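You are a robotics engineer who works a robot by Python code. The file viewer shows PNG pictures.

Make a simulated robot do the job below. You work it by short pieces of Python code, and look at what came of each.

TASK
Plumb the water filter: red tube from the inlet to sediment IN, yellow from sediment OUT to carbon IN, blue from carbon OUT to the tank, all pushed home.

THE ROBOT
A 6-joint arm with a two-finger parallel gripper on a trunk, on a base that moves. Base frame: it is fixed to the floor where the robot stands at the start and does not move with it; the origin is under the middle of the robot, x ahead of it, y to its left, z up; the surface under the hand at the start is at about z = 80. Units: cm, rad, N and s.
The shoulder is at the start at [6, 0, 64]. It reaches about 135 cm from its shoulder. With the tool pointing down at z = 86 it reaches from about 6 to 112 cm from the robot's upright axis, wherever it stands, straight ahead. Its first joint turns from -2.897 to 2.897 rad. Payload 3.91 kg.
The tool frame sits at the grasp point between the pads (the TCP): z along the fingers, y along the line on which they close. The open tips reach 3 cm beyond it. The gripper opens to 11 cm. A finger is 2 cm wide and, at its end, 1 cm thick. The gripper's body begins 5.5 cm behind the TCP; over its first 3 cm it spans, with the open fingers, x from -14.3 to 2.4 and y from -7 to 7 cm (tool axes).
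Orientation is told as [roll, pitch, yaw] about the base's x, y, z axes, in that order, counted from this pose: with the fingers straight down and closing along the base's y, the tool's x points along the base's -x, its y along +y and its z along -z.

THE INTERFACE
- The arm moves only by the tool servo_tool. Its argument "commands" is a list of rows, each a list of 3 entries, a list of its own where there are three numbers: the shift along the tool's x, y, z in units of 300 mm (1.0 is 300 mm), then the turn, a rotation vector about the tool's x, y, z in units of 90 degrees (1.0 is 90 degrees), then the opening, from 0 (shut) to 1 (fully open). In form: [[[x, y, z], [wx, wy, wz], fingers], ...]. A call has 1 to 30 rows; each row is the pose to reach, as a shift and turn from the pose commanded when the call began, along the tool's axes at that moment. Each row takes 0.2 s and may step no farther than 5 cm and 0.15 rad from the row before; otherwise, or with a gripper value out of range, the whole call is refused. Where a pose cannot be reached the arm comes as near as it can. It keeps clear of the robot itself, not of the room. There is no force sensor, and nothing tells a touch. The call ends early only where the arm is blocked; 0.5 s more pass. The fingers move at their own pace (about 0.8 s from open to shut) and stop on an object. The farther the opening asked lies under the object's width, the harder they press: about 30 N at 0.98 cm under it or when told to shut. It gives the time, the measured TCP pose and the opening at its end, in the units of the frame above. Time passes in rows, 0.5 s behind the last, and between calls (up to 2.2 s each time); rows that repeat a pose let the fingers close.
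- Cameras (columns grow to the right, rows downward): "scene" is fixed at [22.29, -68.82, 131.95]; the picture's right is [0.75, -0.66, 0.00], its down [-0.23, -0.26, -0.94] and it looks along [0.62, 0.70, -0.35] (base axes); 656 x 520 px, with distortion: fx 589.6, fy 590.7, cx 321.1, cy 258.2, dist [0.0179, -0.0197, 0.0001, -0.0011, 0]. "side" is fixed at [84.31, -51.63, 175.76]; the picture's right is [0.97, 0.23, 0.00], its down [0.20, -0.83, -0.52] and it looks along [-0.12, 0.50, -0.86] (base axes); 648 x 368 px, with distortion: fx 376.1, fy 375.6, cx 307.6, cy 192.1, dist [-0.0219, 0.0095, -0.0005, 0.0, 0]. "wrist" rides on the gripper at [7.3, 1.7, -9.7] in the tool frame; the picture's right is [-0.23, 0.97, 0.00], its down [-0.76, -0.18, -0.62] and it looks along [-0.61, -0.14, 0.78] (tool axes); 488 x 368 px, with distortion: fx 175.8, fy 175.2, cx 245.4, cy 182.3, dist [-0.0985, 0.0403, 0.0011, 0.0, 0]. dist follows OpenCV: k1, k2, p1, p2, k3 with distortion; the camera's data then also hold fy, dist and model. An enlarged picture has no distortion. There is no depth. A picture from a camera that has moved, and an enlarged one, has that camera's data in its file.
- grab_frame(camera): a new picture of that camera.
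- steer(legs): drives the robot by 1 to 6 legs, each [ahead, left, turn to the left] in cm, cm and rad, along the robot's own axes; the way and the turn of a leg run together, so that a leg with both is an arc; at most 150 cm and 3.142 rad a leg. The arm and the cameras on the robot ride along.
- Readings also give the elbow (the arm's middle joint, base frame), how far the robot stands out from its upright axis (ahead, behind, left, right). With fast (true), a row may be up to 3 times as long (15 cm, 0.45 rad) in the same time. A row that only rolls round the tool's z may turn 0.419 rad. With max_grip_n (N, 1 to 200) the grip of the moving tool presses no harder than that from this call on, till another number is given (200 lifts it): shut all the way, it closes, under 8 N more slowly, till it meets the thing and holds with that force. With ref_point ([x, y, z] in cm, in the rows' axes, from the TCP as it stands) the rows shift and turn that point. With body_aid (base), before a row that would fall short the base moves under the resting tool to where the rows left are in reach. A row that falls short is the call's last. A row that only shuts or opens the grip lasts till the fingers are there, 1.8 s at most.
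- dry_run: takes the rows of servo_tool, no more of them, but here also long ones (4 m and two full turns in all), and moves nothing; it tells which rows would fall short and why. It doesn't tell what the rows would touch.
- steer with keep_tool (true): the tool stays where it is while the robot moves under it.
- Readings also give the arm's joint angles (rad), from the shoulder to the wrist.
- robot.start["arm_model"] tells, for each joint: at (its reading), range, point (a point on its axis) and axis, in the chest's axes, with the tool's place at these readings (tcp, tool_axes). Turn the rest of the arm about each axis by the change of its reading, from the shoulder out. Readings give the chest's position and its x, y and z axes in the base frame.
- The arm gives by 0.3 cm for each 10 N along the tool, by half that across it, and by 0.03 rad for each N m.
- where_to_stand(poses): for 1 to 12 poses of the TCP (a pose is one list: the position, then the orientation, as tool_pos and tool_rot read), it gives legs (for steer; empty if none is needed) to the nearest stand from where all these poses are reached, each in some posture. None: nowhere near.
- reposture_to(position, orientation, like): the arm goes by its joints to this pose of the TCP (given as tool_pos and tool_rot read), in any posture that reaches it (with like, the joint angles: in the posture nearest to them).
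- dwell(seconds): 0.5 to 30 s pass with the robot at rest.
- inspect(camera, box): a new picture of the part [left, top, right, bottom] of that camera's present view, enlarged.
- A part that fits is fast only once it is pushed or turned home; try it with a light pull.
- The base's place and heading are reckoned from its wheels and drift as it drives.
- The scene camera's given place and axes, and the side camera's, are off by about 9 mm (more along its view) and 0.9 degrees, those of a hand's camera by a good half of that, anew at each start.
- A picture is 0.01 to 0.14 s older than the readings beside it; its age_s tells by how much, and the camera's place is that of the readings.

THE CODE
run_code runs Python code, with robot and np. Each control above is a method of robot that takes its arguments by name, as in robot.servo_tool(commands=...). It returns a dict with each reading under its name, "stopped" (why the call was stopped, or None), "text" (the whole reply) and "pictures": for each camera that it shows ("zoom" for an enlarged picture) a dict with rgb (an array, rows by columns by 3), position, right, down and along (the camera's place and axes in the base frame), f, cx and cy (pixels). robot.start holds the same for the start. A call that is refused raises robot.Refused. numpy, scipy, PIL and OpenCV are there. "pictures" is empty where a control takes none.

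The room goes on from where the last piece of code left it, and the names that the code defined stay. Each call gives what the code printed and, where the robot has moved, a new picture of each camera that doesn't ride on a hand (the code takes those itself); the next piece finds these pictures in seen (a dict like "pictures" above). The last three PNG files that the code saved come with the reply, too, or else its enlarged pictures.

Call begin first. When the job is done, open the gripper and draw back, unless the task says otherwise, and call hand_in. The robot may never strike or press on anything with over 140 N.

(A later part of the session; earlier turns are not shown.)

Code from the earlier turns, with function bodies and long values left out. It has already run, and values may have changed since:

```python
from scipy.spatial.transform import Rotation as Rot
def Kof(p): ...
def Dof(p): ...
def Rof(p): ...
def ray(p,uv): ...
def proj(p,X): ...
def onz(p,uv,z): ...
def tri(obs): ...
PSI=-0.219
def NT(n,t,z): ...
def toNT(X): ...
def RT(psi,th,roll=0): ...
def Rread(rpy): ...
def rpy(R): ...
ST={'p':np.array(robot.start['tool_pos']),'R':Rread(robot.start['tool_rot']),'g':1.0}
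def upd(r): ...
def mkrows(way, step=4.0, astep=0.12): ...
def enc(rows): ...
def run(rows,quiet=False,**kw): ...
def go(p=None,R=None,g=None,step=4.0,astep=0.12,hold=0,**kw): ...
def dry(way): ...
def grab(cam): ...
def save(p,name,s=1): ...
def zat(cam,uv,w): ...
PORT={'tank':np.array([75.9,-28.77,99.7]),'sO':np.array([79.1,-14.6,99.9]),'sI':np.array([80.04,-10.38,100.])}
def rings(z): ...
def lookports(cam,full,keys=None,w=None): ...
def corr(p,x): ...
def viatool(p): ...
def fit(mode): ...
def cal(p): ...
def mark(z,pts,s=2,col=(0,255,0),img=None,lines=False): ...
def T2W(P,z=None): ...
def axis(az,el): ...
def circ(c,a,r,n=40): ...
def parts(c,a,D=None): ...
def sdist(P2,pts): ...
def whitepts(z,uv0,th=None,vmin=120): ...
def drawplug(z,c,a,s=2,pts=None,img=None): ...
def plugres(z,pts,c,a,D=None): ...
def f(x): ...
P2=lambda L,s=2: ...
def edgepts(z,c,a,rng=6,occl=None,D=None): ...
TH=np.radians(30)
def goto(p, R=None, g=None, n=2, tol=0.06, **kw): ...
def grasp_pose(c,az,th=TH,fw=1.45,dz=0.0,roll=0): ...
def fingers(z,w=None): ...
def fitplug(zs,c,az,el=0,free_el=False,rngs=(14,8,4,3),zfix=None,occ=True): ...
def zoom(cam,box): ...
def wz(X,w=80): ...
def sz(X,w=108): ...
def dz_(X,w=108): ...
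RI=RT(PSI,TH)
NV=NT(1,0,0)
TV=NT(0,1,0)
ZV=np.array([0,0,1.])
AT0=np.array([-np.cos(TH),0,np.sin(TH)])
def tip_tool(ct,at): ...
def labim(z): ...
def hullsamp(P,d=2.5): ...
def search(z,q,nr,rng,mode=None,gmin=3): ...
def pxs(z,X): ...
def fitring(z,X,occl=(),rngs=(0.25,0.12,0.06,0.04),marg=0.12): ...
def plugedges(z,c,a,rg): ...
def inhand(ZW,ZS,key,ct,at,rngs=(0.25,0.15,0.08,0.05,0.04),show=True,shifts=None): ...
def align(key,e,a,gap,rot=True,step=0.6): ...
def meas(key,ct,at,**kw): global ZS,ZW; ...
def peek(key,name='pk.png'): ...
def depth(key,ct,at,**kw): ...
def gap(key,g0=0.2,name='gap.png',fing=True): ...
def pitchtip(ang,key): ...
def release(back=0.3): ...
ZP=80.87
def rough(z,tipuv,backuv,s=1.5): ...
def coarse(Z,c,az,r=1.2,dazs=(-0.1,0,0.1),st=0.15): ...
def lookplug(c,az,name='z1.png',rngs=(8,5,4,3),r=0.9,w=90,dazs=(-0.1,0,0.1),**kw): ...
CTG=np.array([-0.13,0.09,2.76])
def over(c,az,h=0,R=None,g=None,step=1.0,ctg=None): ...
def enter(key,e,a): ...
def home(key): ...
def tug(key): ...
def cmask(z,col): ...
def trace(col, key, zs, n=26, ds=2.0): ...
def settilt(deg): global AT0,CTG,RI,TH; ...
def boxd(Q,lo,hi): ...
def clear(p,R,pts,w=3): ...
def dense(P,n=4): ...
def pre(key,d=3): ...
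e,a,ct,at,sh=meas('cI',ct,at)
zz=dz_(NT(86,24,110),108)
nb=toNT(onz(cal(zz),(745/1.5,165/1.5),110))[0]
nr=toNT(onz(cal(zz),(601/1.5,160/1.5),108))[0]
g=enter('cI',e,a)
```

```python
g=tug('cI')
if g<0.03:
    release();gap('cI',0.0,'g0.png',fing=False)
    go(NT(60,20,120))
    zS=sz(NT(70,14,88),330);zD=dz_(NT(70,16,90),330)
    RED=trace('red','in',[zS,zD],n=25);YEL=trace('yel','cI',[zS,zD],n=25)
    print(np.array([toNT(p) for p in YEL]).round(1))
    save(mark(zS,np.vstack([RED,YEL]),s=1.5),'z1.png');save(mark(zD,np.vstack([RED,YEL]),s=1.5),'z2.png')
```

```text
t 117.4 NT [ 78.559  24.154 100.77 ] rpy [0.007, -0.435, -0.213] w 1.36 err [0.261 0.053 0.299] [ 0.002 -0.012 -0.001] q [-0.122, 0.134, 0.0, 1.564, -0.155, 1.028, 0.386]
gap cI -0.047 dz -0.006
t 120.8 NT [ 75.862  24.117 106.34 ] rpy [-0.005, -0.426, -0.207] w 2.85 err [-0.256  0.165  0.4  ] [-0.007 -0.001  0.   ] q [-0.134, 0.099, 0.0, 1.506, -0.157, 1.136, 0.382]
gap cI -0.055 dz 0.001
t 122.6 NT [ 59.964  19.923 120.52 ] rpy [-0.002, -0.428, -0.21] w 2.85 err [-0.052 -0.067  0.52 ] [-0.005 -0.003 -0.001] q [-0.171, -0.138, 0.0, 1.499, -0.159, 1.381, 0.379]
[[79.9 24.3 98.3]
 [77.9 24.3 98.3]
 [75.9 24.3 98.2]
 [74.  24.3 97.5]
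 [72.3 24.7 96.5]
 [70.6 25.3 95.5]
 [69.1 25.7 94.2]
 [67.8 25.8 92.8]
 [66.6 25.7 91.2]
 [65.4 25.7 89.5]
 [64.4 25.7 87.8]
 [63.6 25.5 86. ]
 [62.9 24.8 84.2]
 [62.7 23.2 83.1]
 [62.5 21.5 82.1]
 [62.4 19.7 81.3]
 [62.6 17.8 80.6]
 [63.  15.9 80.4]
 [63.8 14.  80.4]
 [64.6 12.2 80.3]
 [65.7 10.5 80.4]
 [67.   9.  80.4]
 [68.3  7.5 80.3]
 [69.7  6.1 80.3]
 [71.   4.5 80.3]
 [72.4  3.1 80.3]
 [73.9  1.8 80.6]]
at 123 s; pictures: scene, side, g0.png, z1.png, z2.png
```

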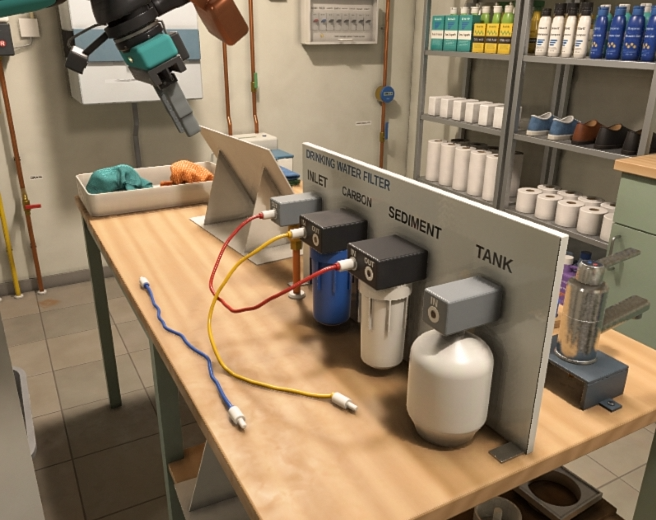

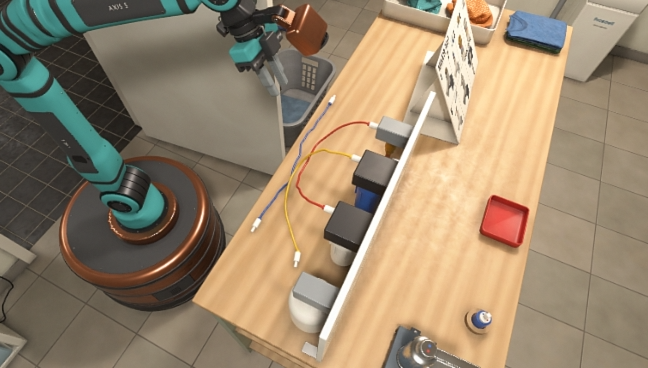

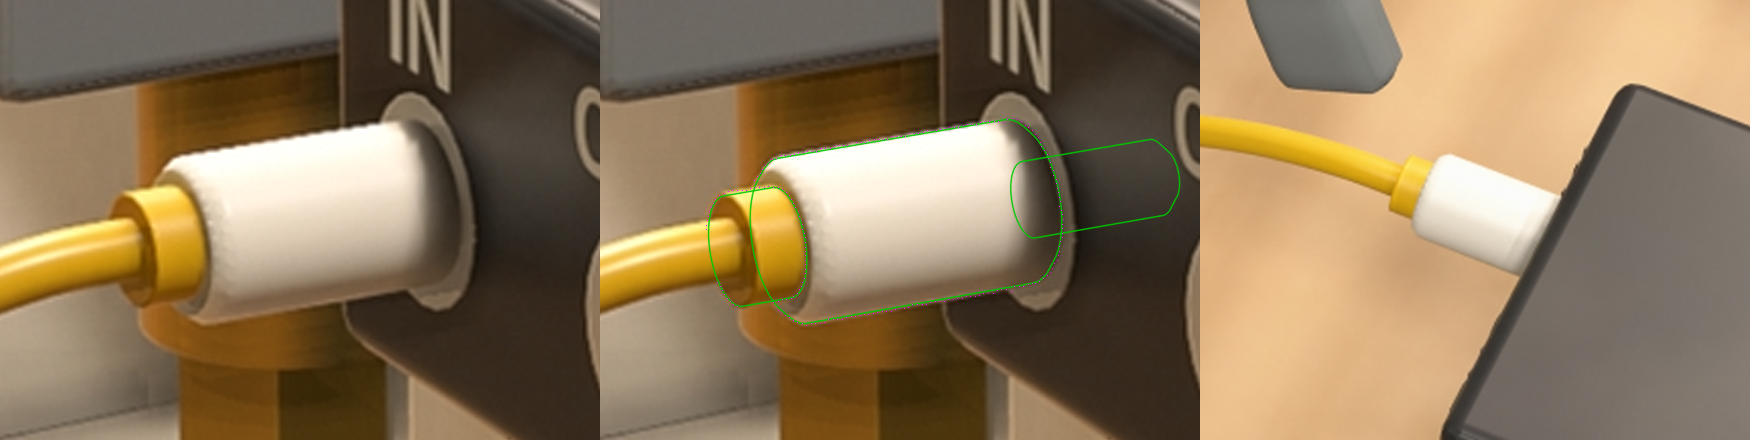

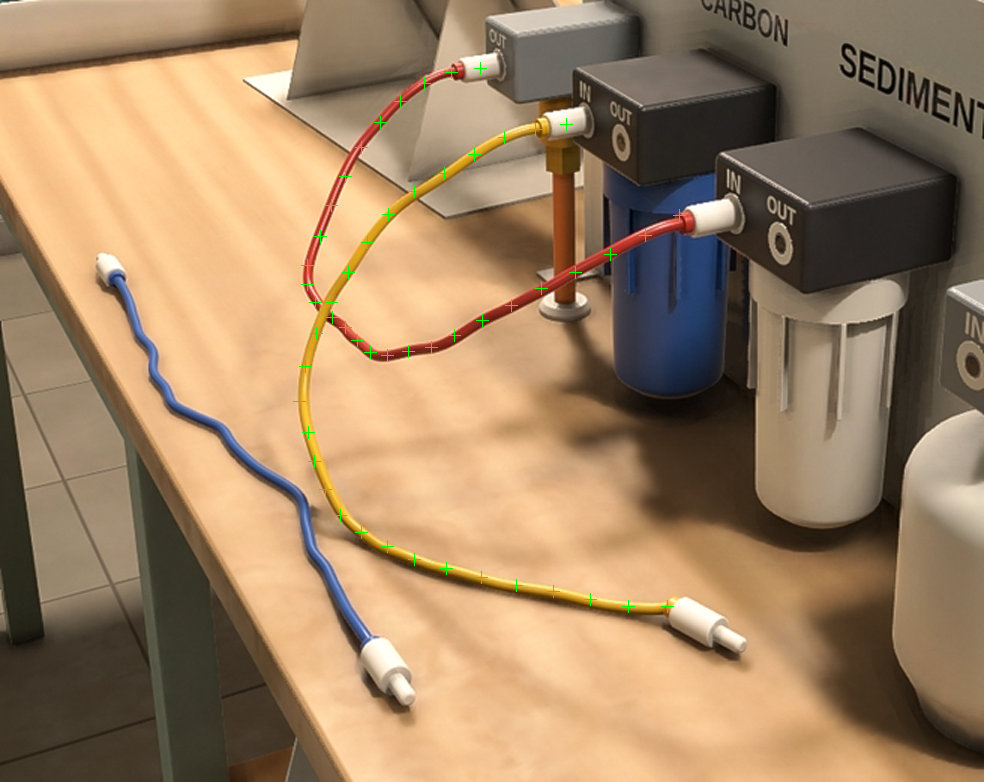

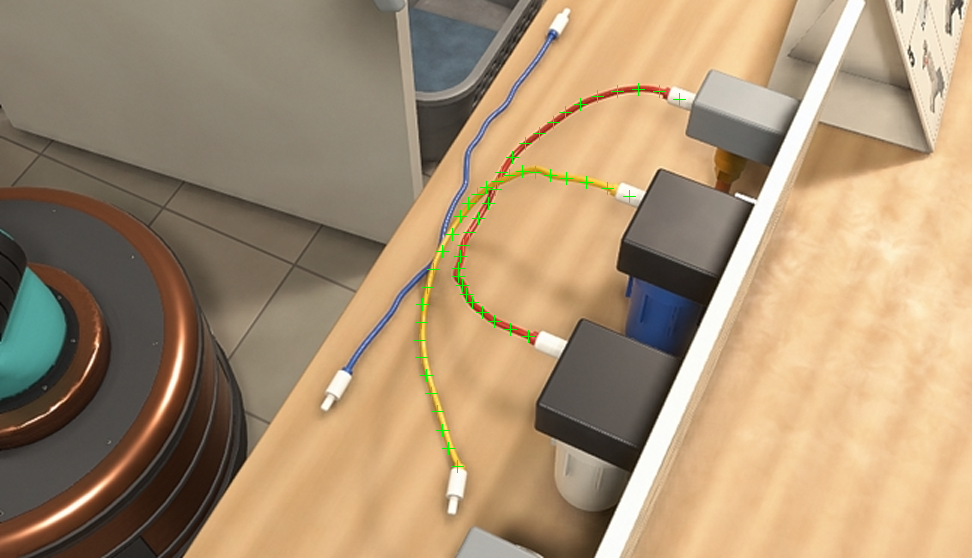

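```python
def boxpts(lo,hi,d=0.8):
    g=[np.linspace(l,h,max(2,int((h-l)/d)+1)) for l,h in zip(lo,hi)];G=np.array(np.meshgrid(*g)).reshape(3,-1).T
    m=np.any((G==np.array(lo))|(G==np.array(hi)),axis=1);return np.array([NT(*p) for p in G[m]])
def cylpts(n,t,r,z0,z1): return np.array([NT(n+r*np.cos(a),t+r*np.sin(a),z) for a in np.linspace(np.pi/2,1.5*np.pi,20) for z in np.arange(z0,z1,0.8)])
FIX=np.vstack([boxpts((81.1,1.2,95.9),(91,10,101.4)),boxpts((81.1,17.7,95.9),(91,26.5,101.4)),boxpts((81,-13.8,95.8),(91,-9.2,101.4)),boxpts((81.1,34.3,96),(91,38.9,101.4)),
 cylpts(86,5.6,4.2,81,96),cylpts(86,22.1,4.2,81,96),cylpts(86,-11.5,5.8,81,95),boxpts((90.8,-21,80),(91,42,110.5),1.5)])
def plugpts(key): return np.vstack([circ(PORT[key]-NV*d,NV,0.8,8) for d in (0.5,1.5,2.6)])
TUB=np.vstack([dense(RED),dense(YEL[:16]),plugpts('in'),plugpts('sI'),plugpts('cI')])
def clear(p,R,pts,w=3):
    Q=(pts-p)@R
    d={'fing':boxd(Q,[-1,-w/2-1.5,-5.5],[1,w/2+1.5,3]),'body':boxd(Q,[-2.6,-7,-10.5],[2.6,7,-5.5]),'cam':boxd(Q,[4,-0.5,-14],[9.3,3.5,-7.7]),
       'brown':boxd(Q,[-15,-4.2,-16],[-3,4.2,-5.5]),'wrist':boxd(np.c_[np.hypot(Q[:,0],Q[:,1]),Q[:,2]],[0,-17],[4.2,-10]),'j6':np.linalg.norm(Q-[0,0,-20.5],axis=1)-6.5}
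    return {k:round(float(v.min()),1) for k,v in d.items()}
zs=sz(NT(74.7,-0.3,81));c,az=rough(zS,(738,645),(677,607));x,vs=fitplug([zs],c,az,zfix=81.0);c,az=x[:3]+NT(0.5,0.3,-0.12),x[3];print(toNT(c),az-PSI)
save(drawplug(zs,x[:3],axis(x[3],0),s=1.5),'z1.png')
res=[]
for flip in (0,np.pi):
  for th in (-15,-10,0,10,20,25,30):
    for ro in (-25,-15,-8,0,8,15,25):
        R=RT(az+flip,np.radians(th),np.radians(ro));p=c-R@np.array([0,0,2.5])
        a_=clear(p,R,FIX);b_=clear(p,R,TUB);res.append((min(min(a_.values()),min(b_.values())),round(flip,1),th,ro,a_,b_))
res.sort(key=lambda r:-r[0])
for r in res[:14]: print(r)
```

```text
[74.845 -0.348 80.88 ] -1.2609880486071434
(2.3, 3.1, 25, -25, {'fing': 5.6, 'body': 2.4, 'cam': 3.4, 'brown': 8.0, 'wrist': 4.9, 'j6': 5.1}, {'fing': 13.7, 'body': 9.9, 'cam': 19.1, 'brown': 2.3, 'wrist': 12.7, 'j6': 14.9})
(1.9, 0, 10, 25, {'fing': 5.3, 'body': 5.1, 'cam': 9.5, 'brown': 2.1, 'wrist': 8.4, 'j6': 10.1}, {'fing': 10.4, 'body': 4.5, 'cam': 1.9, 'brown': 10.3, 'wrist': 6.4, 'j6': 6.8})
(1.6, 3.1, 30, -25, {'fing': 5.5, 'body': 1.6, 'cam': 2.8, 'brown': 7.5, 'wrist': 4.1, 'j6': 4.2}, {'fing': 14.2, 'body': 10.6, 'cam': 19.8, 'brown': 3.3, 'wrist': 13.6, 'j6': 15.9})
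(1.5, 3.1, 20, -25, {'fing': 5.5, 'body': 3.3, 'cam': 3.9, 'brown': 8.0, 'wrist': 5.7, 'j6': 6.0}, {'fing': 13.2, 'body': 9.2, 'cam': 18.4, 'brown': 1.5, 'wrist': 11.7, 'j6': 13.8})
(1.0, 0, 0, 25, {'fing': 5.4, 'body': 5.2, 'cam': 9.5, 'brown': 1.0, 'wrist': 8.1, 'j6': 9.7}, {'fing': 11.2, 'body': 6.2, 'cam': 3.3, 'brown': 12.2, 'wrist': 8.2, 'j6': 9.0})
(0.6, 0, 30, 15, {'fing': 5.3, 'body': 3.5, 'cam': 8.3, 'brown': 3.1, 'wrist': 7.6, 'j6': 8.2}, {'fing': 9.7, 'body': 4.1, 'cam': 0.9, 'brown': 3.7, 'wrist': 0.6, 'j6': 0.7})
(0.6, 0, 30, 25, {'fing': 5.3, 'body': 5.0, 'cam': 9.5, 'brown': 5.1, 'wrist': 9.4, 'j6': 11.3}, {'fing': 9.6, 'body': 3.5, 'cam': 0.6, 'brown': 5.9, 'wrist': 2.8, 'j6': 2.8})
(0.6, 3.1, 25, -15, {'fing': 5.4, 'body': 1.2, 'cam': 2.5, 'brown': 5.9, 'wrist': 3.2, 'j6': 1.8}, {'fing': 13.1, 'body': 9.6, 'cam': 18.4, 'brown': 0.6, 'wrist': 11.3, 'j6': 12.9})
(0.5, 0, 20, 25, {'fing': 5.3, 'body': 5.1, 'cam': 9.5, 'brown': 3.4, 'wrist': 8.9, 'j6': 10.9}, {'fing': 9.9, 'body': 3.5, 'cam': 0.5, 'brown': 8.0, 'wrist': 4.5, 'j6': 4.7})
(0.5, 3.1, 10, -25, {'fing': 5.5, 'body': 5.0, 'cam': 5.0, 'brown': 8.0, 'wrist': 7.3, 'j6': 7.7}, {'fing': 12.2, 'body': 7.8, 'cam': 17.0, 'brown': 0.5, 'wrist': 9.9, 'j6': 11.4})
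(0.3, 3.1, 30, -15, {'fing': 5.2, 'body': 0.3, 'cam': 2.1, 'brown': 5.2, 'wrist': 2.4, 'j6': 1.1}, {'fing': 13.7, 'body': 10.4, 'cam': 19.2, 'brown': 1.3, 'wrist': 12.2, 'j6': 14.1})
(0.2, 0, -10, 25, {'fing': 5.5, 'body': 5.0, 'cam': 9.0, 'brown': 0.2, 'wrist': 7.3, 'j6': 7.7}, {'fing': 12.2, 'body': 7.8, 'cam': 4.8, 'brown': 13.9, 'wrist': 9.9, 'j6': 11.4})
(0.2, 0, 25, 15, {'fing': 5.3, 'body': 3.4, 'cam': 8.2, 'brown': 2.0, 'wrist': 7.2, 'j6': 7.9}, {'fing': 9.7, 'body': 4.2, 'cam': 0.2, 'brown': 5.0, 'wrist': 1.6, 'j6': 1.6})
(0.1, 3.1, 20, -15, {'fing': 5.4, 'body': 2.2, 'cam': 2.8, 'brown': 5.9, 'wrist': 4.0, 'j6': 2.6}, {'fing': 12.6, 'body': 8.7, 'cam': 17.5, 'brown': 0.1, 'wrist': 10.5, 'j6': 11.7})
at 123 s; pictures: z1.png
```

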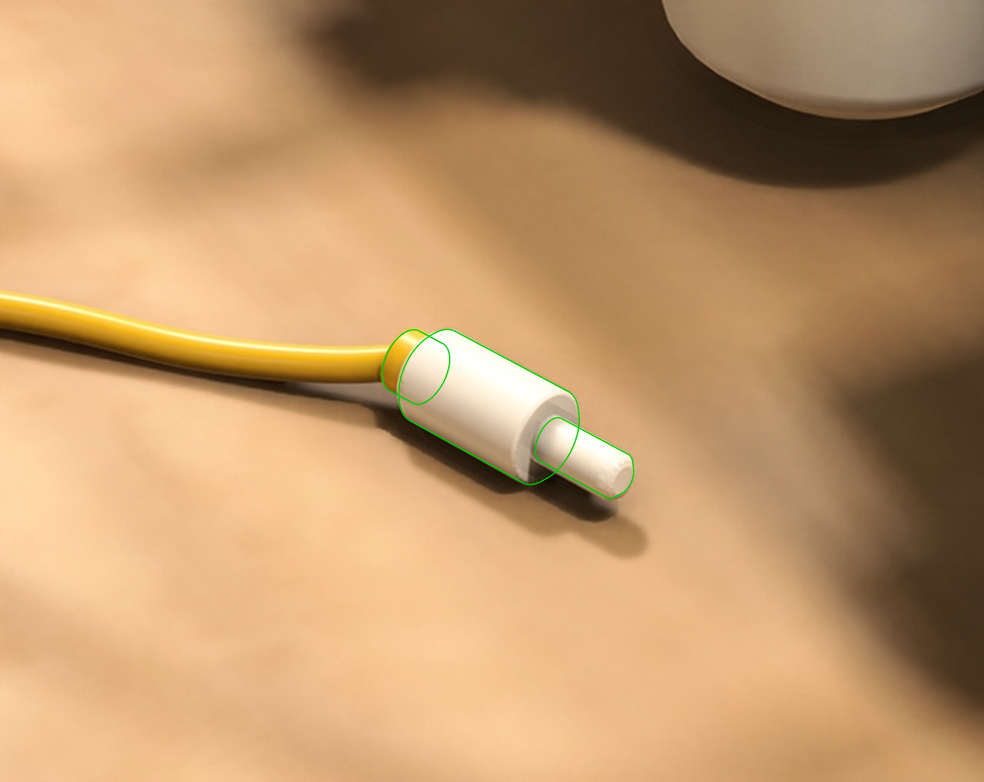

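```python
settilt(30)
ALL=np.vstack([FIX,TUB]);near=np.array([toNT(p)[1]<28 for p in ALL]);AL=ALL[near]
mc=lambda p,R,w=3,P=None:min(clear(p,R,AL if P is None else P,w).values())
ns=[62,64,66,68,70,72,74]
for hd in (-1.5,-1.26,-1.0,-0.7,-0.4):
    print('heading',hd,'n',ns)
    for t in (1,-1,-3,-5,-7):
        R=RT(PSI+hd,TH);print('  t',t,[mc(NT(n,t,ZP)-R@CTG,R) for n in ns])
res=[]
for hd in np.arange(-1.2,0.9,0.2):
    for th in (20,30,40,45):
        R=RT(PSI+hd,np.radians(th));tipc=NT(77,1.2,80.3+np.sin(np.radians(th)));p=tipc-R@[0,0,3]
        res.append((mc(p,R,0),round(hd,1),th,clear(p,R,AL,0),min(mc(p+ZV*2,R,0),mc(p+ZV*2-NV*5,R,0))))
res.sort(key=lambda r:-r[0])
for r in res[:8]:print(r)
```

```text
[-0.139  0.09   2.792]
heading -1.5 n [62, 64, 66, 68, 70, 72, 74]
  t 1 [2.5, 0.6, 0.0, 0.0, 0.0, -0.4, -0.7]
  t -1 [3.0, 1.1, 0.0, 0.0, -0.3, -1.2, -1.9]
  t -3 [3.7, 2.0, 1.1, 1.0, -0.3, -1.4, -2.4]
  t -5 [4.7, 3.3, 2.4, 1.5, 0.2, -1.0, -2.1]
  t -7 [6.0, 4.8, 3.8, 2.4, 1.1, -0.1, -1.1]
heading -1.26 n [62, 64, 66, 68, 70, 72, 74]
  t 1 [3.5, 2.4, 2.3, 0.5, 0.0, 0.0, -0.4]
  t -1 [5.0, 4.0, 3.0, 1.1, 0.0, 0.0, -1.0]
  t -3 [6.5, 5.5, 3.7, 2.0, 1.0, 0.3, -0.9]
  t -5 [8.0, 6.4, 4.8, 3.3, 2.3, 0.9, -0.4]
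  t -7 [9.2, 7.5, 6.0, 4.6, 3.2, 1.9, 0.2]
heading -1.0 n [62, 64, 66, 68, 70, 72, 74]
  t 1 [5.4, 3.8, 2.4, 1.8, 2.0, 0.5, 0.0]
  t -1 [6.6, 5.1, 3.9, 3.2, 3.3, 1.6, 0.5]
  t -3 [7.9, 6.6, 5.4, 4.7, 2.9, 1.3, 0.4]
  t -5 [9.3, 8.1, 6.2, 4.2, 2.4, 0.8, 0.0]
  t -7 [10.1, 8.1, 6.1, 4.1, 2.2, 0.7, 0.0]
heading -0.7 n [62, 64, 66, 68, 70, 72, 74]
  t 1 [7.1, 5.6, 4.1, 2.8, 2.0, 1.9, 0.6]
  t -1 [8.4, 7.0, 5.6, 4.4, 3.6, 3.1, 1.7]
  t -3 [9.8, 8.3, 6.5, 4.9, 3.3, 1.9, 0.7]
  t -5 [9.5, 7.6, 5.7, 3.9, 2.2, 0.9, 0.0]
  t -7 [9.1, 7.1, 5.2, 3.2, 1.5, 0.0, 0.0]
heading -0.4 n [62, 64, 66, 68, 70, 72, 74]
  t 1 [7.7, 6.9, 5.5, 3.5, 1.5, 0.0, 0.0]
  t -1 [9.6, 7.7, 5.8, 3.9, 2.4, 1.5, 0.7]
  t -3 [10.2, 8.4, 6.7, 5.2, 3.6, 1.9, 0.3]
  t -5 [10.2, 8.3, 6.5, 4.7, 2.9, 1.2, 0.0]
  t -7 [9.4, 7.6, 5.7, 3.9, 2.2, 0.5, 0.0]
(0.0, np.float64(-0.8), 20, {'fing': 4.1, 'body': 0.3, 'cam': 0.0, 'brown': 0.0, 'wrist': 0.0, 'j6': 0.1}, 0.0)
(0.0, np.float64(-0.8), 30, {'fing': 4.2, 'body': 1.6, 'cam': 0.1, 'brown': 0.0, 'wrist': 0.0, 'j6': -0.0}, 0.0)
(0.0, np.float64(-0.6), 20, {'fing': 4.1, 'body': 1.5, 'cam': 1.1, 'brown': 0.0, 'wrist': 0.5, 'j6': 1.0}, 0.0)
(0.0, np.float64(-0.6), 30, {'fing': 4.1, 'body': 3.0, 'cam': 1.5, 'brown': 0.0, 'wrist': 0.3, 'j6': 1.2}, 0.0)
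(0.0, np.float64(-0.6), 40, {'fing': 4.1, 'body': 3.4, 'cam': 2.2, 'brown': 0.0, 'wrist': 0.6, 'j6': 1.3}, 0.0)
(0.0, np.float64(-0.6), 45, {'fing': 4.2, 'body': 3.4, 'cam': 2.7, 'brown': 0.0, 'wrist': 0.8, 'j6': 1.4}, 0.0)
(0.0, np.float64(-0.4), 20, {'fing': 4.1, 'body': 2.9, 'cam': 3.0, 'brown': 0.0, 'wrist': 1.6, 'j6': 2.1}, 0.0)
(0.0, np.float64(-0.4), 30, {'fing': 4.1, 'body': 3.0, 'cam': 3.9, 'brown': 0.0, 'wrist': 2.0, 'j6': 2.7}, 0.0)
at 123 s; pictures: none, as the robot has not moved
```

```python
def corners(lo,hi): return np.array([[x,y,z] for x in(lo[0],hi[0]) for y in(lo[1],hi[1]) for z in(lo[2],hi[2])],float)
HC=np.vstack([corners([-2.6,-7,-10.5],[2.6,7,-5.5]),corners([4,-0.5,-14],[9.3,3.5,-7.7]),corners([-15,-4.2,-16],[-3,4.2,-5.5])])
FC=corners([-1,-1,2],[1,1,3])
res=[]
for hd in np.arange(-3.0,1.6,0.15):
  for th in (-15,0,10,20,30,40,48):
    for ro in (-45,-30,-15,0,15,30,40,50):
        R=RT(PSI+hd,np.radians(th),np.radians(ro));p=NT(77,1.0,0)-R@[0,0,3];p[2]=80.25-(FC@R.T)[:,2].min()
        tb=(p+HC@R.T)[:,2].min()-80.1
        if tb<2: continue
        m=mc(p,R,0)
        if m>0.8: res.append((min(m,mc(p+ZV*2.2,R,0),mc(p+ZV*2.2-NV*4,R,0),mc(p-NV*6,R,0)),round(float(hd),2),th,ro,round(float(tb),1),clear(p,R,AL,0)))
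res.sort(key=lambda r:-r[0])
for r in res[:14]:print(r)
```

```text
(2.0, -1.35, 0, 40, 2.8, {'fing': 4.6, 'body': 5.7, 'cam': 3.0, 'brown': 2.5, 'wrist': 8.1, 'j6': 9.6})
(2.0, -1.2, 10, 40, 2.5, {'fing': 4.6, 'body': 4.8, 'cam': 3.0, 'brown': 2.1, 'wrist': 7.4, 'j6': 8.7})
(1.5, -1.65, -15, 30, 2.5, {'fing': 4.4, 'body': 4.1, 'cam': 2.4, 'brown': 3.3, 'wrist': 7.7, 'j6': 9.6})
(1.5, -0.45, 40, 15, 3.0, {'fing': 4.4, 'body': 2.8, 'cam': 6.7, 'brown': 1.5, 'wrist': 5.4, 'j6': 6.3})
(1.2, -2.85, -15, -15, 3.8, {'fing': 4.8, 'body': 1.5, 'cam': 1.4, 'brown': 7.5, 'wrist': 4.0, 'j6': 2.2})
(1.2, -1.5, -15, 30, 2.5, {'fing': 4.5, 'body': 4.0, 'cam': 3.1, 'brown': 1.2, 'wrist': 7.5, 'j6': 8.8})
(1.2, -0.9, 30, 30, 2.8, {'fing': 4.6, 'body': 2.4, 'cam': 2.9, 'brown': 1.9, 'wrist': 5.0, 'j6': 5.8})
(1.2, -0.75, 30, 30, 2.8, {'fing': 4.7, 'body': 3.1, 'cam': 4.9, 'brown': 1.2, 'wrist': 6.3, 'j6': 7.4})
(0.9, -1.8, -15, 30, 2.5, {'fing': 4.4, 'body': 4.1, 'cam': 1.6, 'brown': 5.1, 'wrist': 7.3, 'j6': 8.6})
(0.9, -1.65, -15, 15, 3.8, {'fing': 4.3, 'body': 1.7, 'cam': 1.8, 'brown': 1.6, 'wrist': 4.6, 'j6': 4.9})
(0.9, -0.6, 40, 15, 3.0, {'fing': 4.4, 'body': 2.3, 'cam': 4.8, 'brown': 2.0, 'wrist': 4.0, 'j6': 4.7})
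(0.9, -0.3, 40, 15, 3.0, {'fing': 4.5, 'body': 3.6, 'cam': 8.4, 'brown': 0.9, 'wrist': 6.7, 'j6': 7.9})
(0.8, -1.5, 0, 40, 2.8, {'fing': 4.5, 'body': 5.3, 'cam': 1.7, 'brown': 4.6, 'wrist': 7.0, 'j6': 8.2})
(0.8, -0.75, 30, 15, 4.9, {'fing': 4.4, 'body': 2.8, 'cam': 2.8, 'brown': 0.9, 'wrist': 3.0, 'j6': 3.6})
at 123 s; pictures: none, as the robot has not moved
```

```python
FP=np.array([[x,sg*y,z] for x in np.linspace(-1,1,5) for sg in(-1,1) for y,z in [(1,z) for z in np.linspace(3,0.5,11)]+[(1.5,z) for z in np.linspace(0.5,-2,6)]+[(0.5,3),(0,3)]])
def rakepose(c,az,R,along=-0.3,gapv=0.35,ztab=80.08):
    a=axis(az,0);s=axis(az+np.pi/2,0);Q=FP@R.T
    for d in np.arange(4.5,1,-0.05):
        p=c+a*along+s*d-R@[0,0,3];p[2]=ztab+0.17-Q[:,2].min()
        if np.min(np.linalg.norm(np.cross(p+Q-c,a),axis=1))<0.8+gapv: return p,d
res=[]
for hd in np.arange(-1.6,-0.9,0.1):
  for th in (-10,-5,0,5,10,15,20):
    for ro in (30,35,40,44):
        R=RT(PSI+hd,np.radians(th),np.radians(ro));p,d=rakepose(c,az,R)
        tb=(p+HC@R.T)[:,2].min()-80.1
        if tb<1.8: continue
        res.append((min(mc(p,R,0),mc(p+ZV*2.0,R,0),mc(p+ZV*2.0-NV*3,R,0),mc(p-NV*6-TV*2,R,0)),round(float(hd),2),th,ro,round(float(tb),1),round(float(d),2),clear(p,R,AL,0)))
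res.sort(key=lambda r:-r[0])
for r in res[:8]:print(r)
_,hd,th,ro=res[0][:4]
RK=RT(PSI+hd,np.radians(th),np.radians(ro));pk,d=rakepose(c,az,RK)
way=[(NT(60,-4,110),RK,0),(pk+NT(-9,-3,12),RK,0),(pk+NT(-6,-1.5,3),RK,0)]
print(dry(way));rows=mkrows(way,step=2.5);print([mc(p,R,0,ALL) for p,R,g in rows])
```

```text
(2.3, -1.5, -10, 44, 1.8, 3.75, {'fing': 3.5, 'body': 5.3, 'cam': 3.5, 'brown': 2.3, 'wrist': 8.9, 'j6': 10.6})
(2.0, -1.5, -10, 40, 2.5, 3.55, {'fing': 3.6, 'body': 4.8, 'cam': 3.1, 'brown': 2.0, 'wrist': 8.6, 'j6': 10.2})
(2.0, -1.3, 5, 44, 2.0, 3.55, {'fing': 3.6, 'body': 5.4, 'cam': 2.9, 'brown': 2.2, 'wrist': 7.7, 'j6': 9.0})
(1.8, -1.5, -10, 35, 3.2, 3.1, {'fing': 3.9, 'body': 4.3, 'cam': 2.7, 'brown': 1.8, 'wrist': 7.9, 'j6': 9.7})
(1.7, -1.6, -10, 44, 1.8, 3.8, {'fing': 3.4, 'body': 5.1, 'cam': 2.6, 'brown': 3.6, 'wrist': 8.2, 'j6': 9.6})
(1.7, -1.5, -5, 44, 2.0, 3.75, {'fing': 3.4, 'body': 5.0, 'cam': 2.6, 'brown': 3.1, 'wrist': 8.0, 'j6': 9.3})
(1.7, -1.4, -5, 44, 2.0, 3.7, {'fing': 3.5, 'body': 5.3, 'cam': 3.5, 'brown': 1.7, 'wrist': 8.7, 'j6': 10.3})
(1.7, -1.4, 0, 44, 2.1, 3.7, {'fing': 3.4, 'body': 5.1, 'cam': 2.7, 'brown': 2.6, 'wrist': 7.8, 'j6': 9.0})
every row is in reach
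[23.3, 23.1, 22.2, 21.3, 20.6, 20.0, 19.6, 19.2, 19.0, 19.0, 19.0, 19.3, 19.8, 17.9, 16.1, 14.4, 12.9, 11.8, 11.0, 10.7, 10.9, 9.7, 8.1, 6.9]
at 123 s; pictures: scene, side
```

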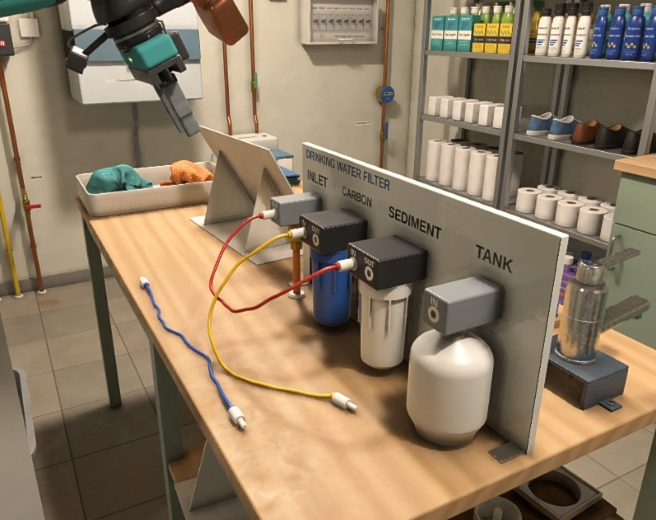

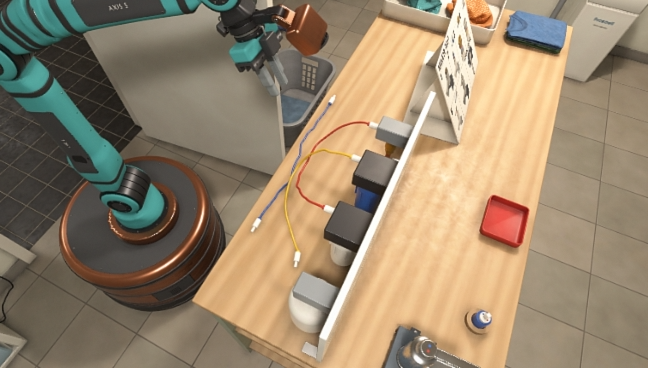

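```python
RK=RT(PSI-1.45,np.radians(-6),np.radians(37));pk,d=rakepose(c,az,RK);print(d,clear(pk,RK,AL,0),clear(pk+ZV*2,RK,AL,0),(pk+HC@RK.T)[:,2].min()-80.1)
way=[(NT(60,-4,110),RK,0),(pk+NT(-9,-3,12),RK,0)]
run(mkrows(way,step=2.5))
goto(pk+NT(-5,-1,2.6),RK,step=1.5,n=1)
c,az=lookplug(c,az)
save(sz(NT(75,-3,87),260),'z2.png',1.5);save(dz_(NT(75,-3,87),150),'z3.png',1.5)
```

```text
3.2500000000000044 {'fing': 3.8, 'body': 4.4, 'cam': 2.5, 'brown': 1.7, 'wrist': 7.9, 'j6': 9.3} {'fing': 3.8, 'body': 3.4, 'cam': 1.7, 'brown': 1.8, 'wrist': 7.3, 'j6': 9.8} 3.156755892831214
t 127.0 NT [66.987 -2.517 95.69 ] rpy [0.65, 0.084, -1.608] w 0.0 err [-0.096  0.106  0.372] [ 0.    -0.002 -0.002] q [0.368, -0.15, 0.0, 2.011, 0.408, 0.716, 1.033]
at [71.12  -0.603 85.87 ] miss [ 0.016 -0.004 -0.048] [ 0.    -0.002 -0.002] w 0.0 t 129.2
plug [74.782 -0.167 80.981] az -1.1547189550594312 in tool [-0.643 -0.006  6.09 ]
at 129 s; pictures: scene, side, z1.png, z2.png, z3.png
```

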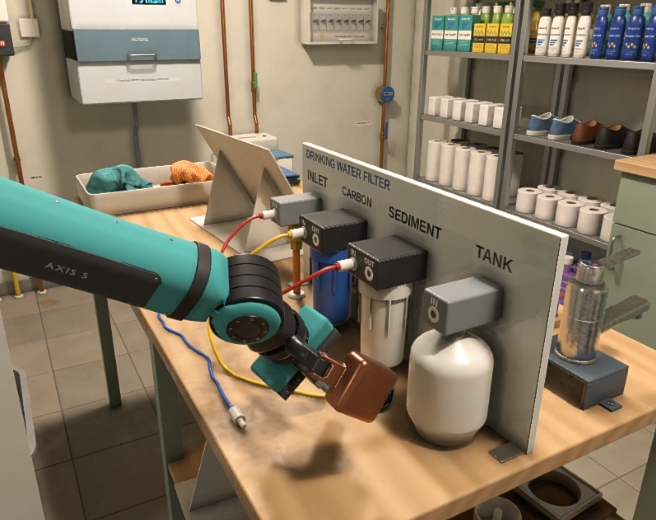

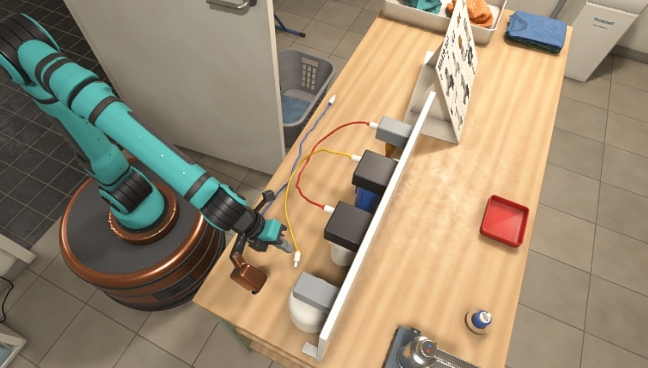

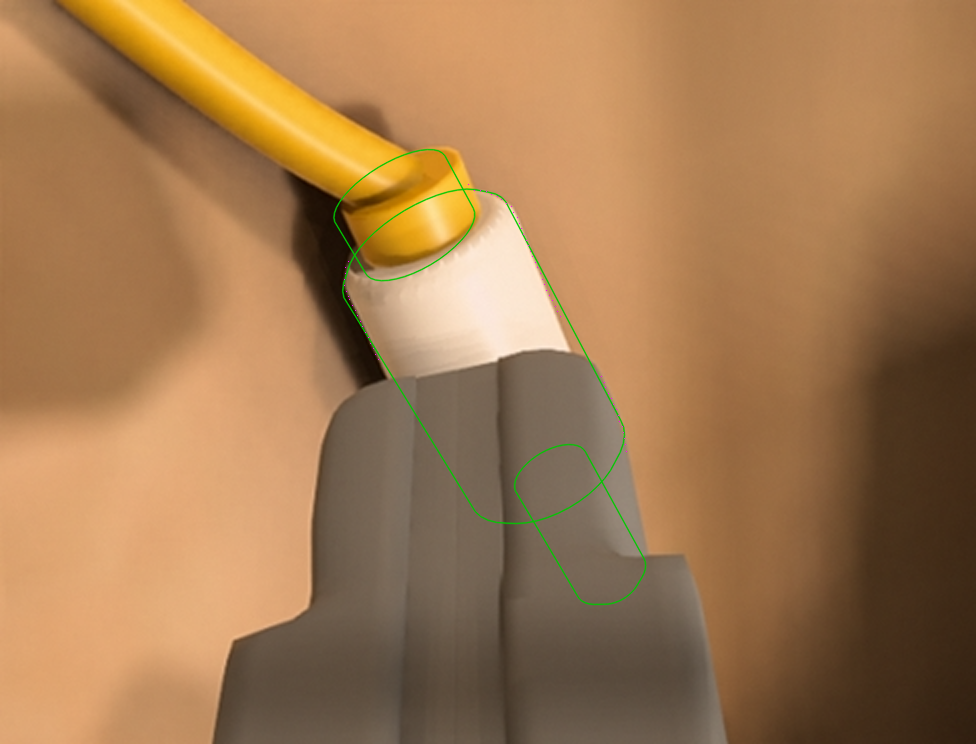

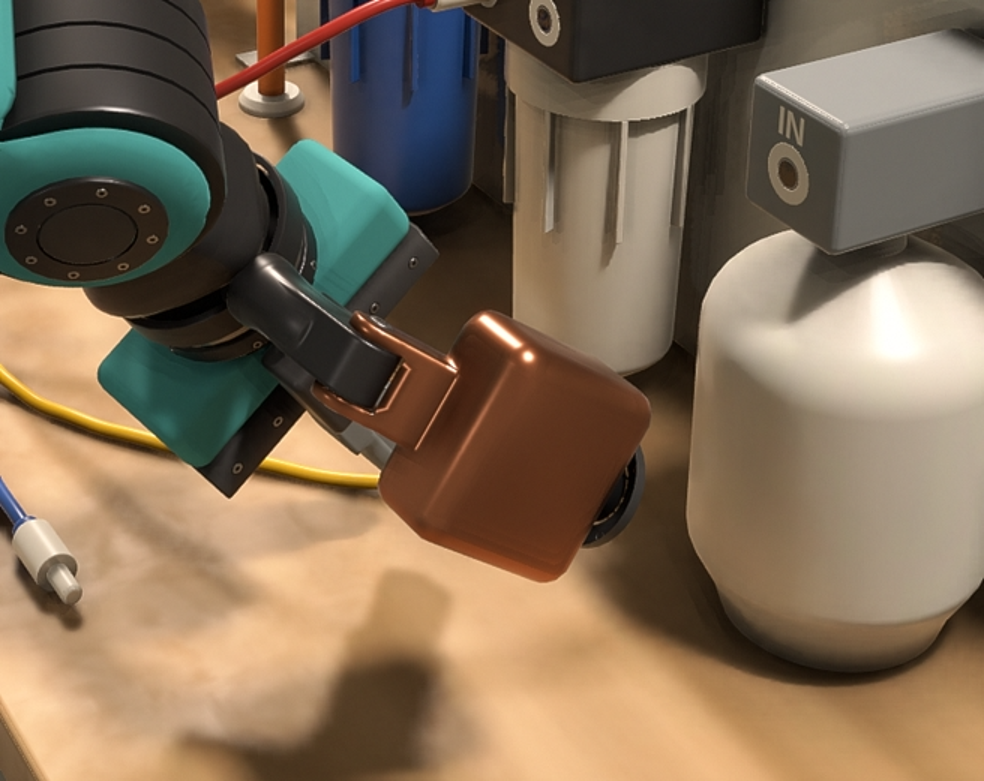

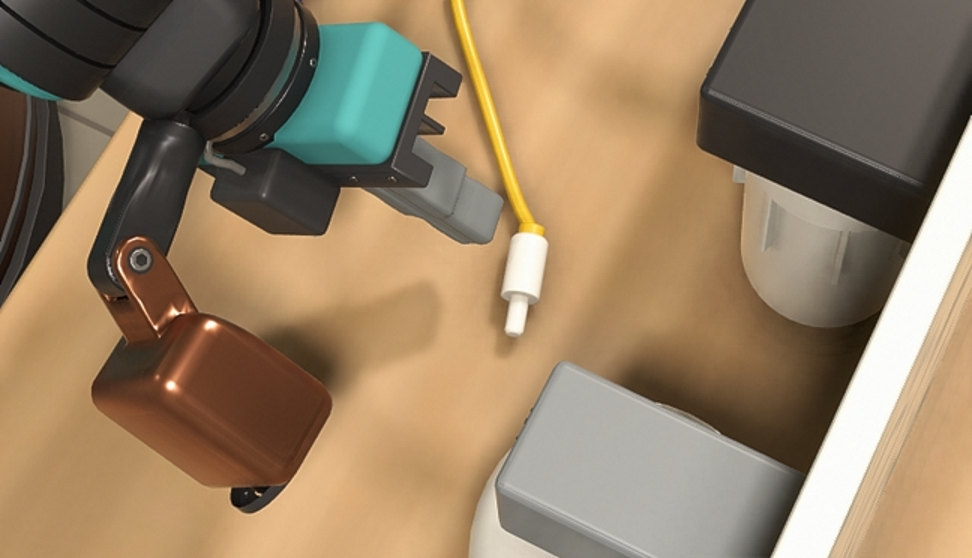

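```python
c=NT(74.82,-0.22,ZP);az=PSI-1.25
pk,d=rakepose(c,az,RK)
goto(pk+ZV*2.1,RK,step=0.8,n=1)
goto(pk+ZV*0.15,RK,step=0.5,n=1)
save(wz(c,130),'z1.png',2);save(dz_(NT(75,-3,87),150),'z3.png',1.5)
```

```text
at [76.01   0.393 85.53 ] miss [-0.055 -0.169  0.112] [0.    0.002 0.008] w 0.0 t 131.1
at [76.107  0.65  83.51 ] miss [0.042 0.088 0.042] [ 0.001  0.002 -0.001] w 0.0 t 133.3
at 133 s; pictures: scene, side, z1.png, z3.png
```

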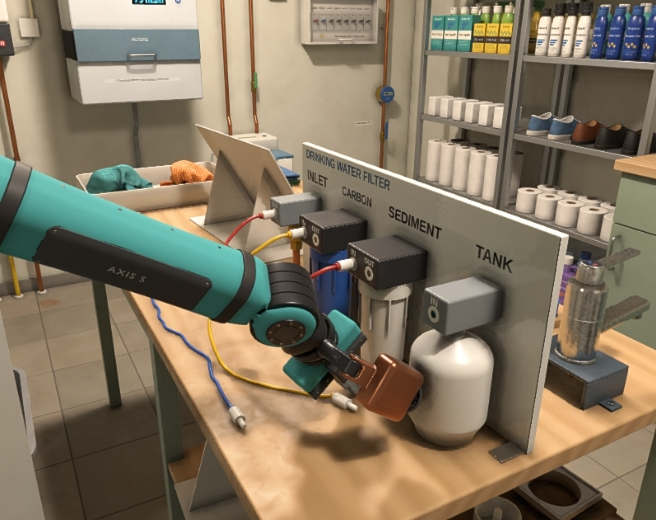

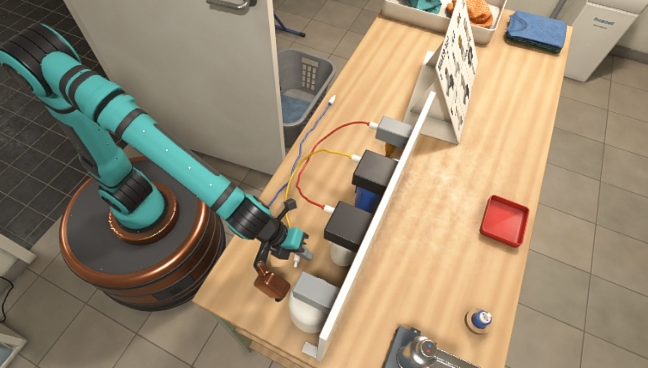

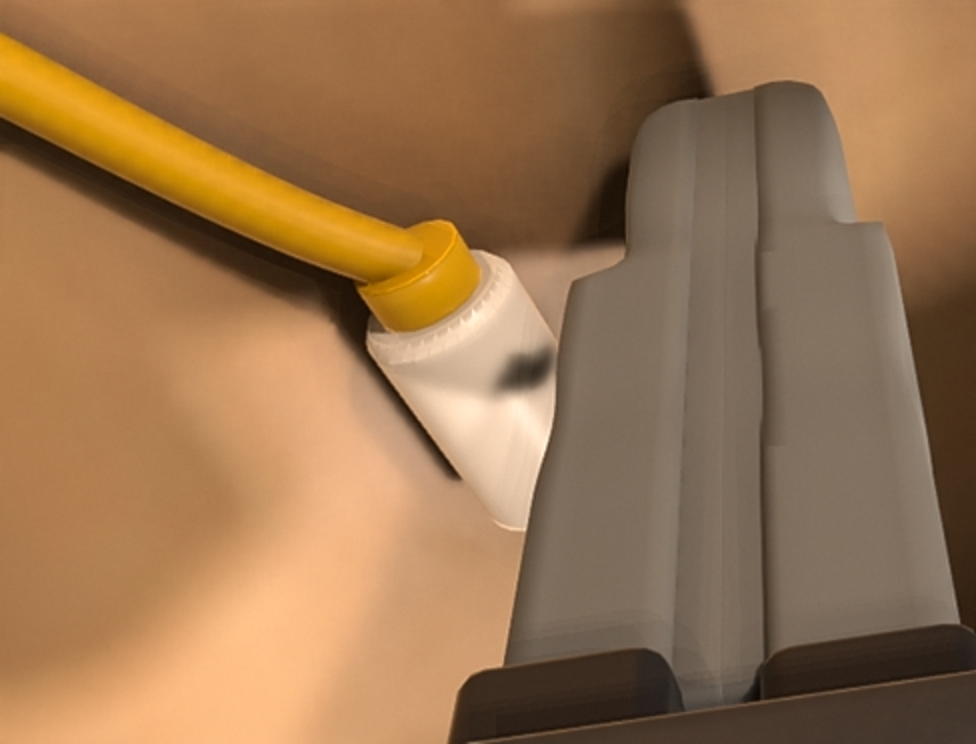

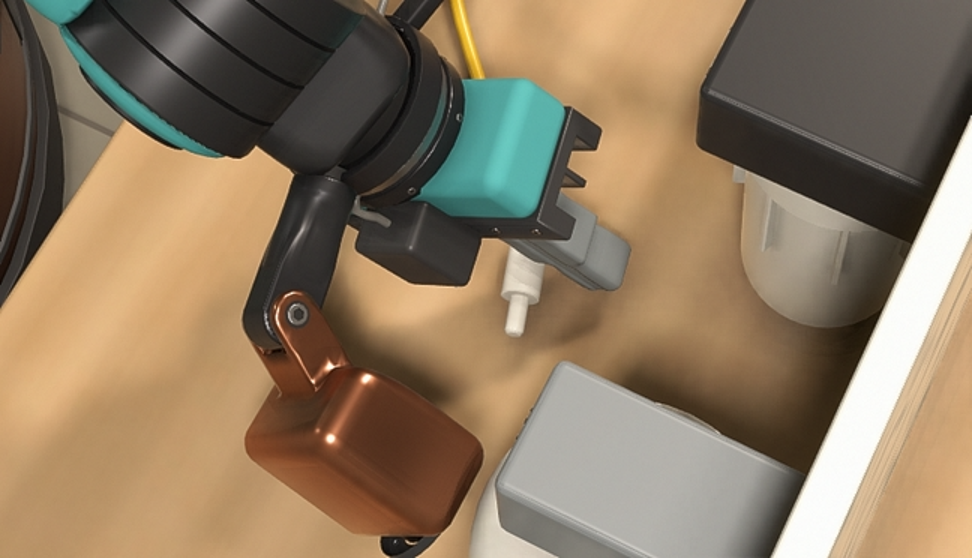

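```python
go(ST['cp']+NT(-4.0,-2.0,-0.05),step=0.4,hold=1)
save(wz(c+NT(-3.3,-1.7,0),130),'z1.png',2);save(dz_(NT(72,0,84),150),'z3.png',1.5)
```

```text
t 136.1 NT [72.288 -1.204 83.37 ] rpy [0.646, 0.084, -1.607] w 0.0 err [0.097 0.126 0.388] [0.002 0.002 0.002] q [0.332, 0.003, 0.0, 2.091, 0.532, 0.492, 0.901]
at 136 s; pictures: scene, side, z1.png, z3.png
```

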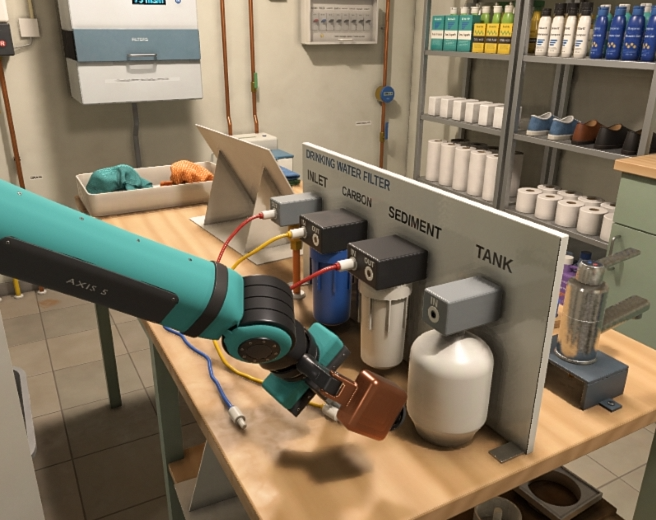

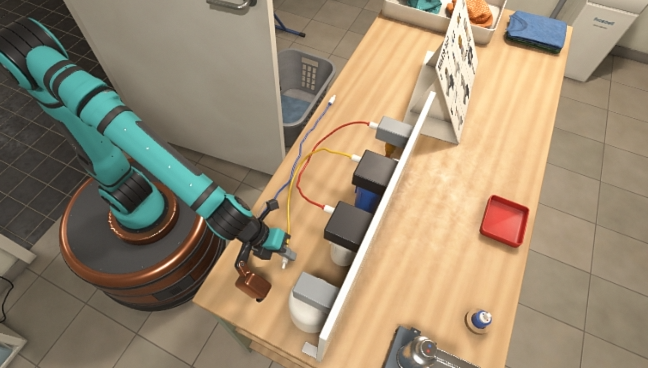

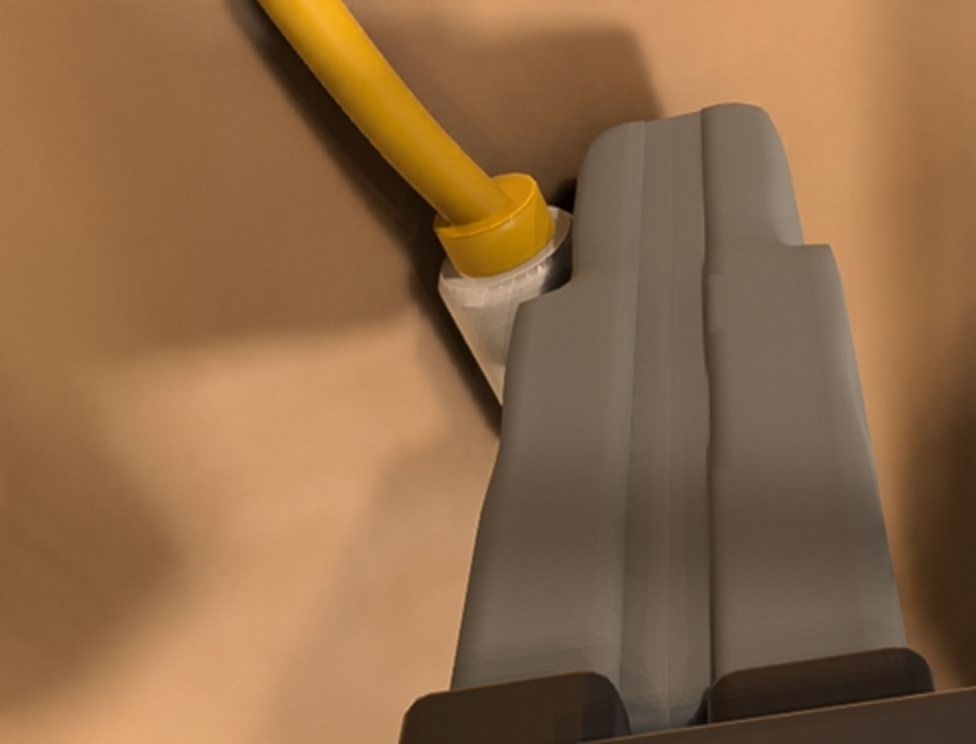

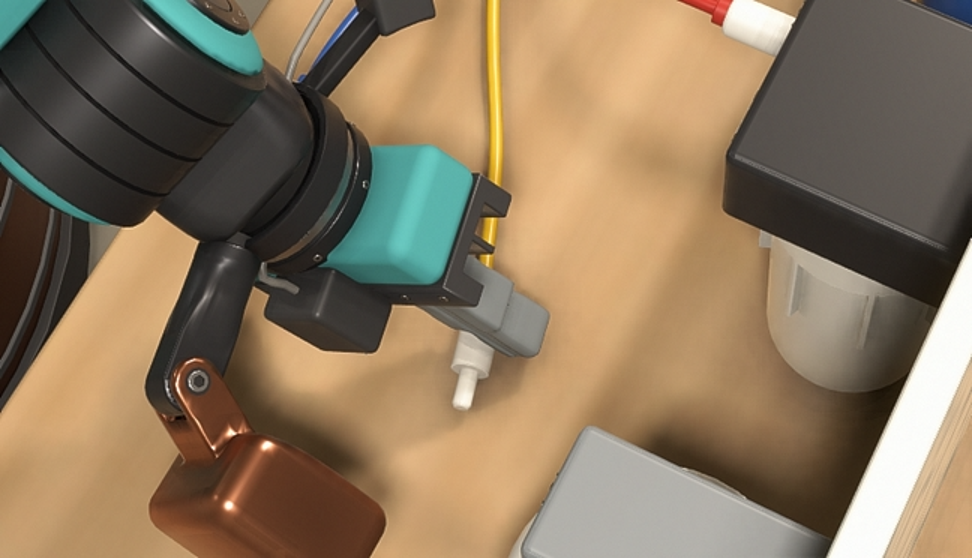

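```python
piv=ST['cp']+ST['cR']@[0,0,2];dR=Rot.from_euler('z',0.2).as_matrix()
go(piv+dR@(ST['cp']-piv)+NT(-5.5,-2.2,0),dR@ST['cR'],step=0.45,hold=1)
go(ST['cp']+NT(1.0,0.2,0.2),step=0.5,quiet=True)
go(ST['cp']+NT(0,0,3),step=1,quiet=True)
go(ST['cp']+NT(-4,-1,12),step=2.5)
zS=sz(NT(68,5,86),300);zD=dz_(NT(68,5,86),300)
save(zS,'z1.png',1.5);save(zD,'z2.png',1.5)
```

```text
t 139.3 NT [66.811 -3.478 83.57 ] rpy [0.656, 0.081, -1.408] w 0.0 err [0.063 0.287 0.588] [ 0.    -0.008  0.001] q [0.433, -0.059, 0.0, 2.155, 0.728, 0.637, 0.494]
t 143.3 NT [63.694 -4.571 98.5  ] rpy [0.649, 0.079, -1.406] w 0.0 err [-0.115  0.026  0.318] [-0.003 -0.002  0.003] q [0.464, -0.185, 0.0, 1.99, 0.548, 0.895, 0.717]
at 143 s; pictures: scene, side, z1.png, z2.png
```

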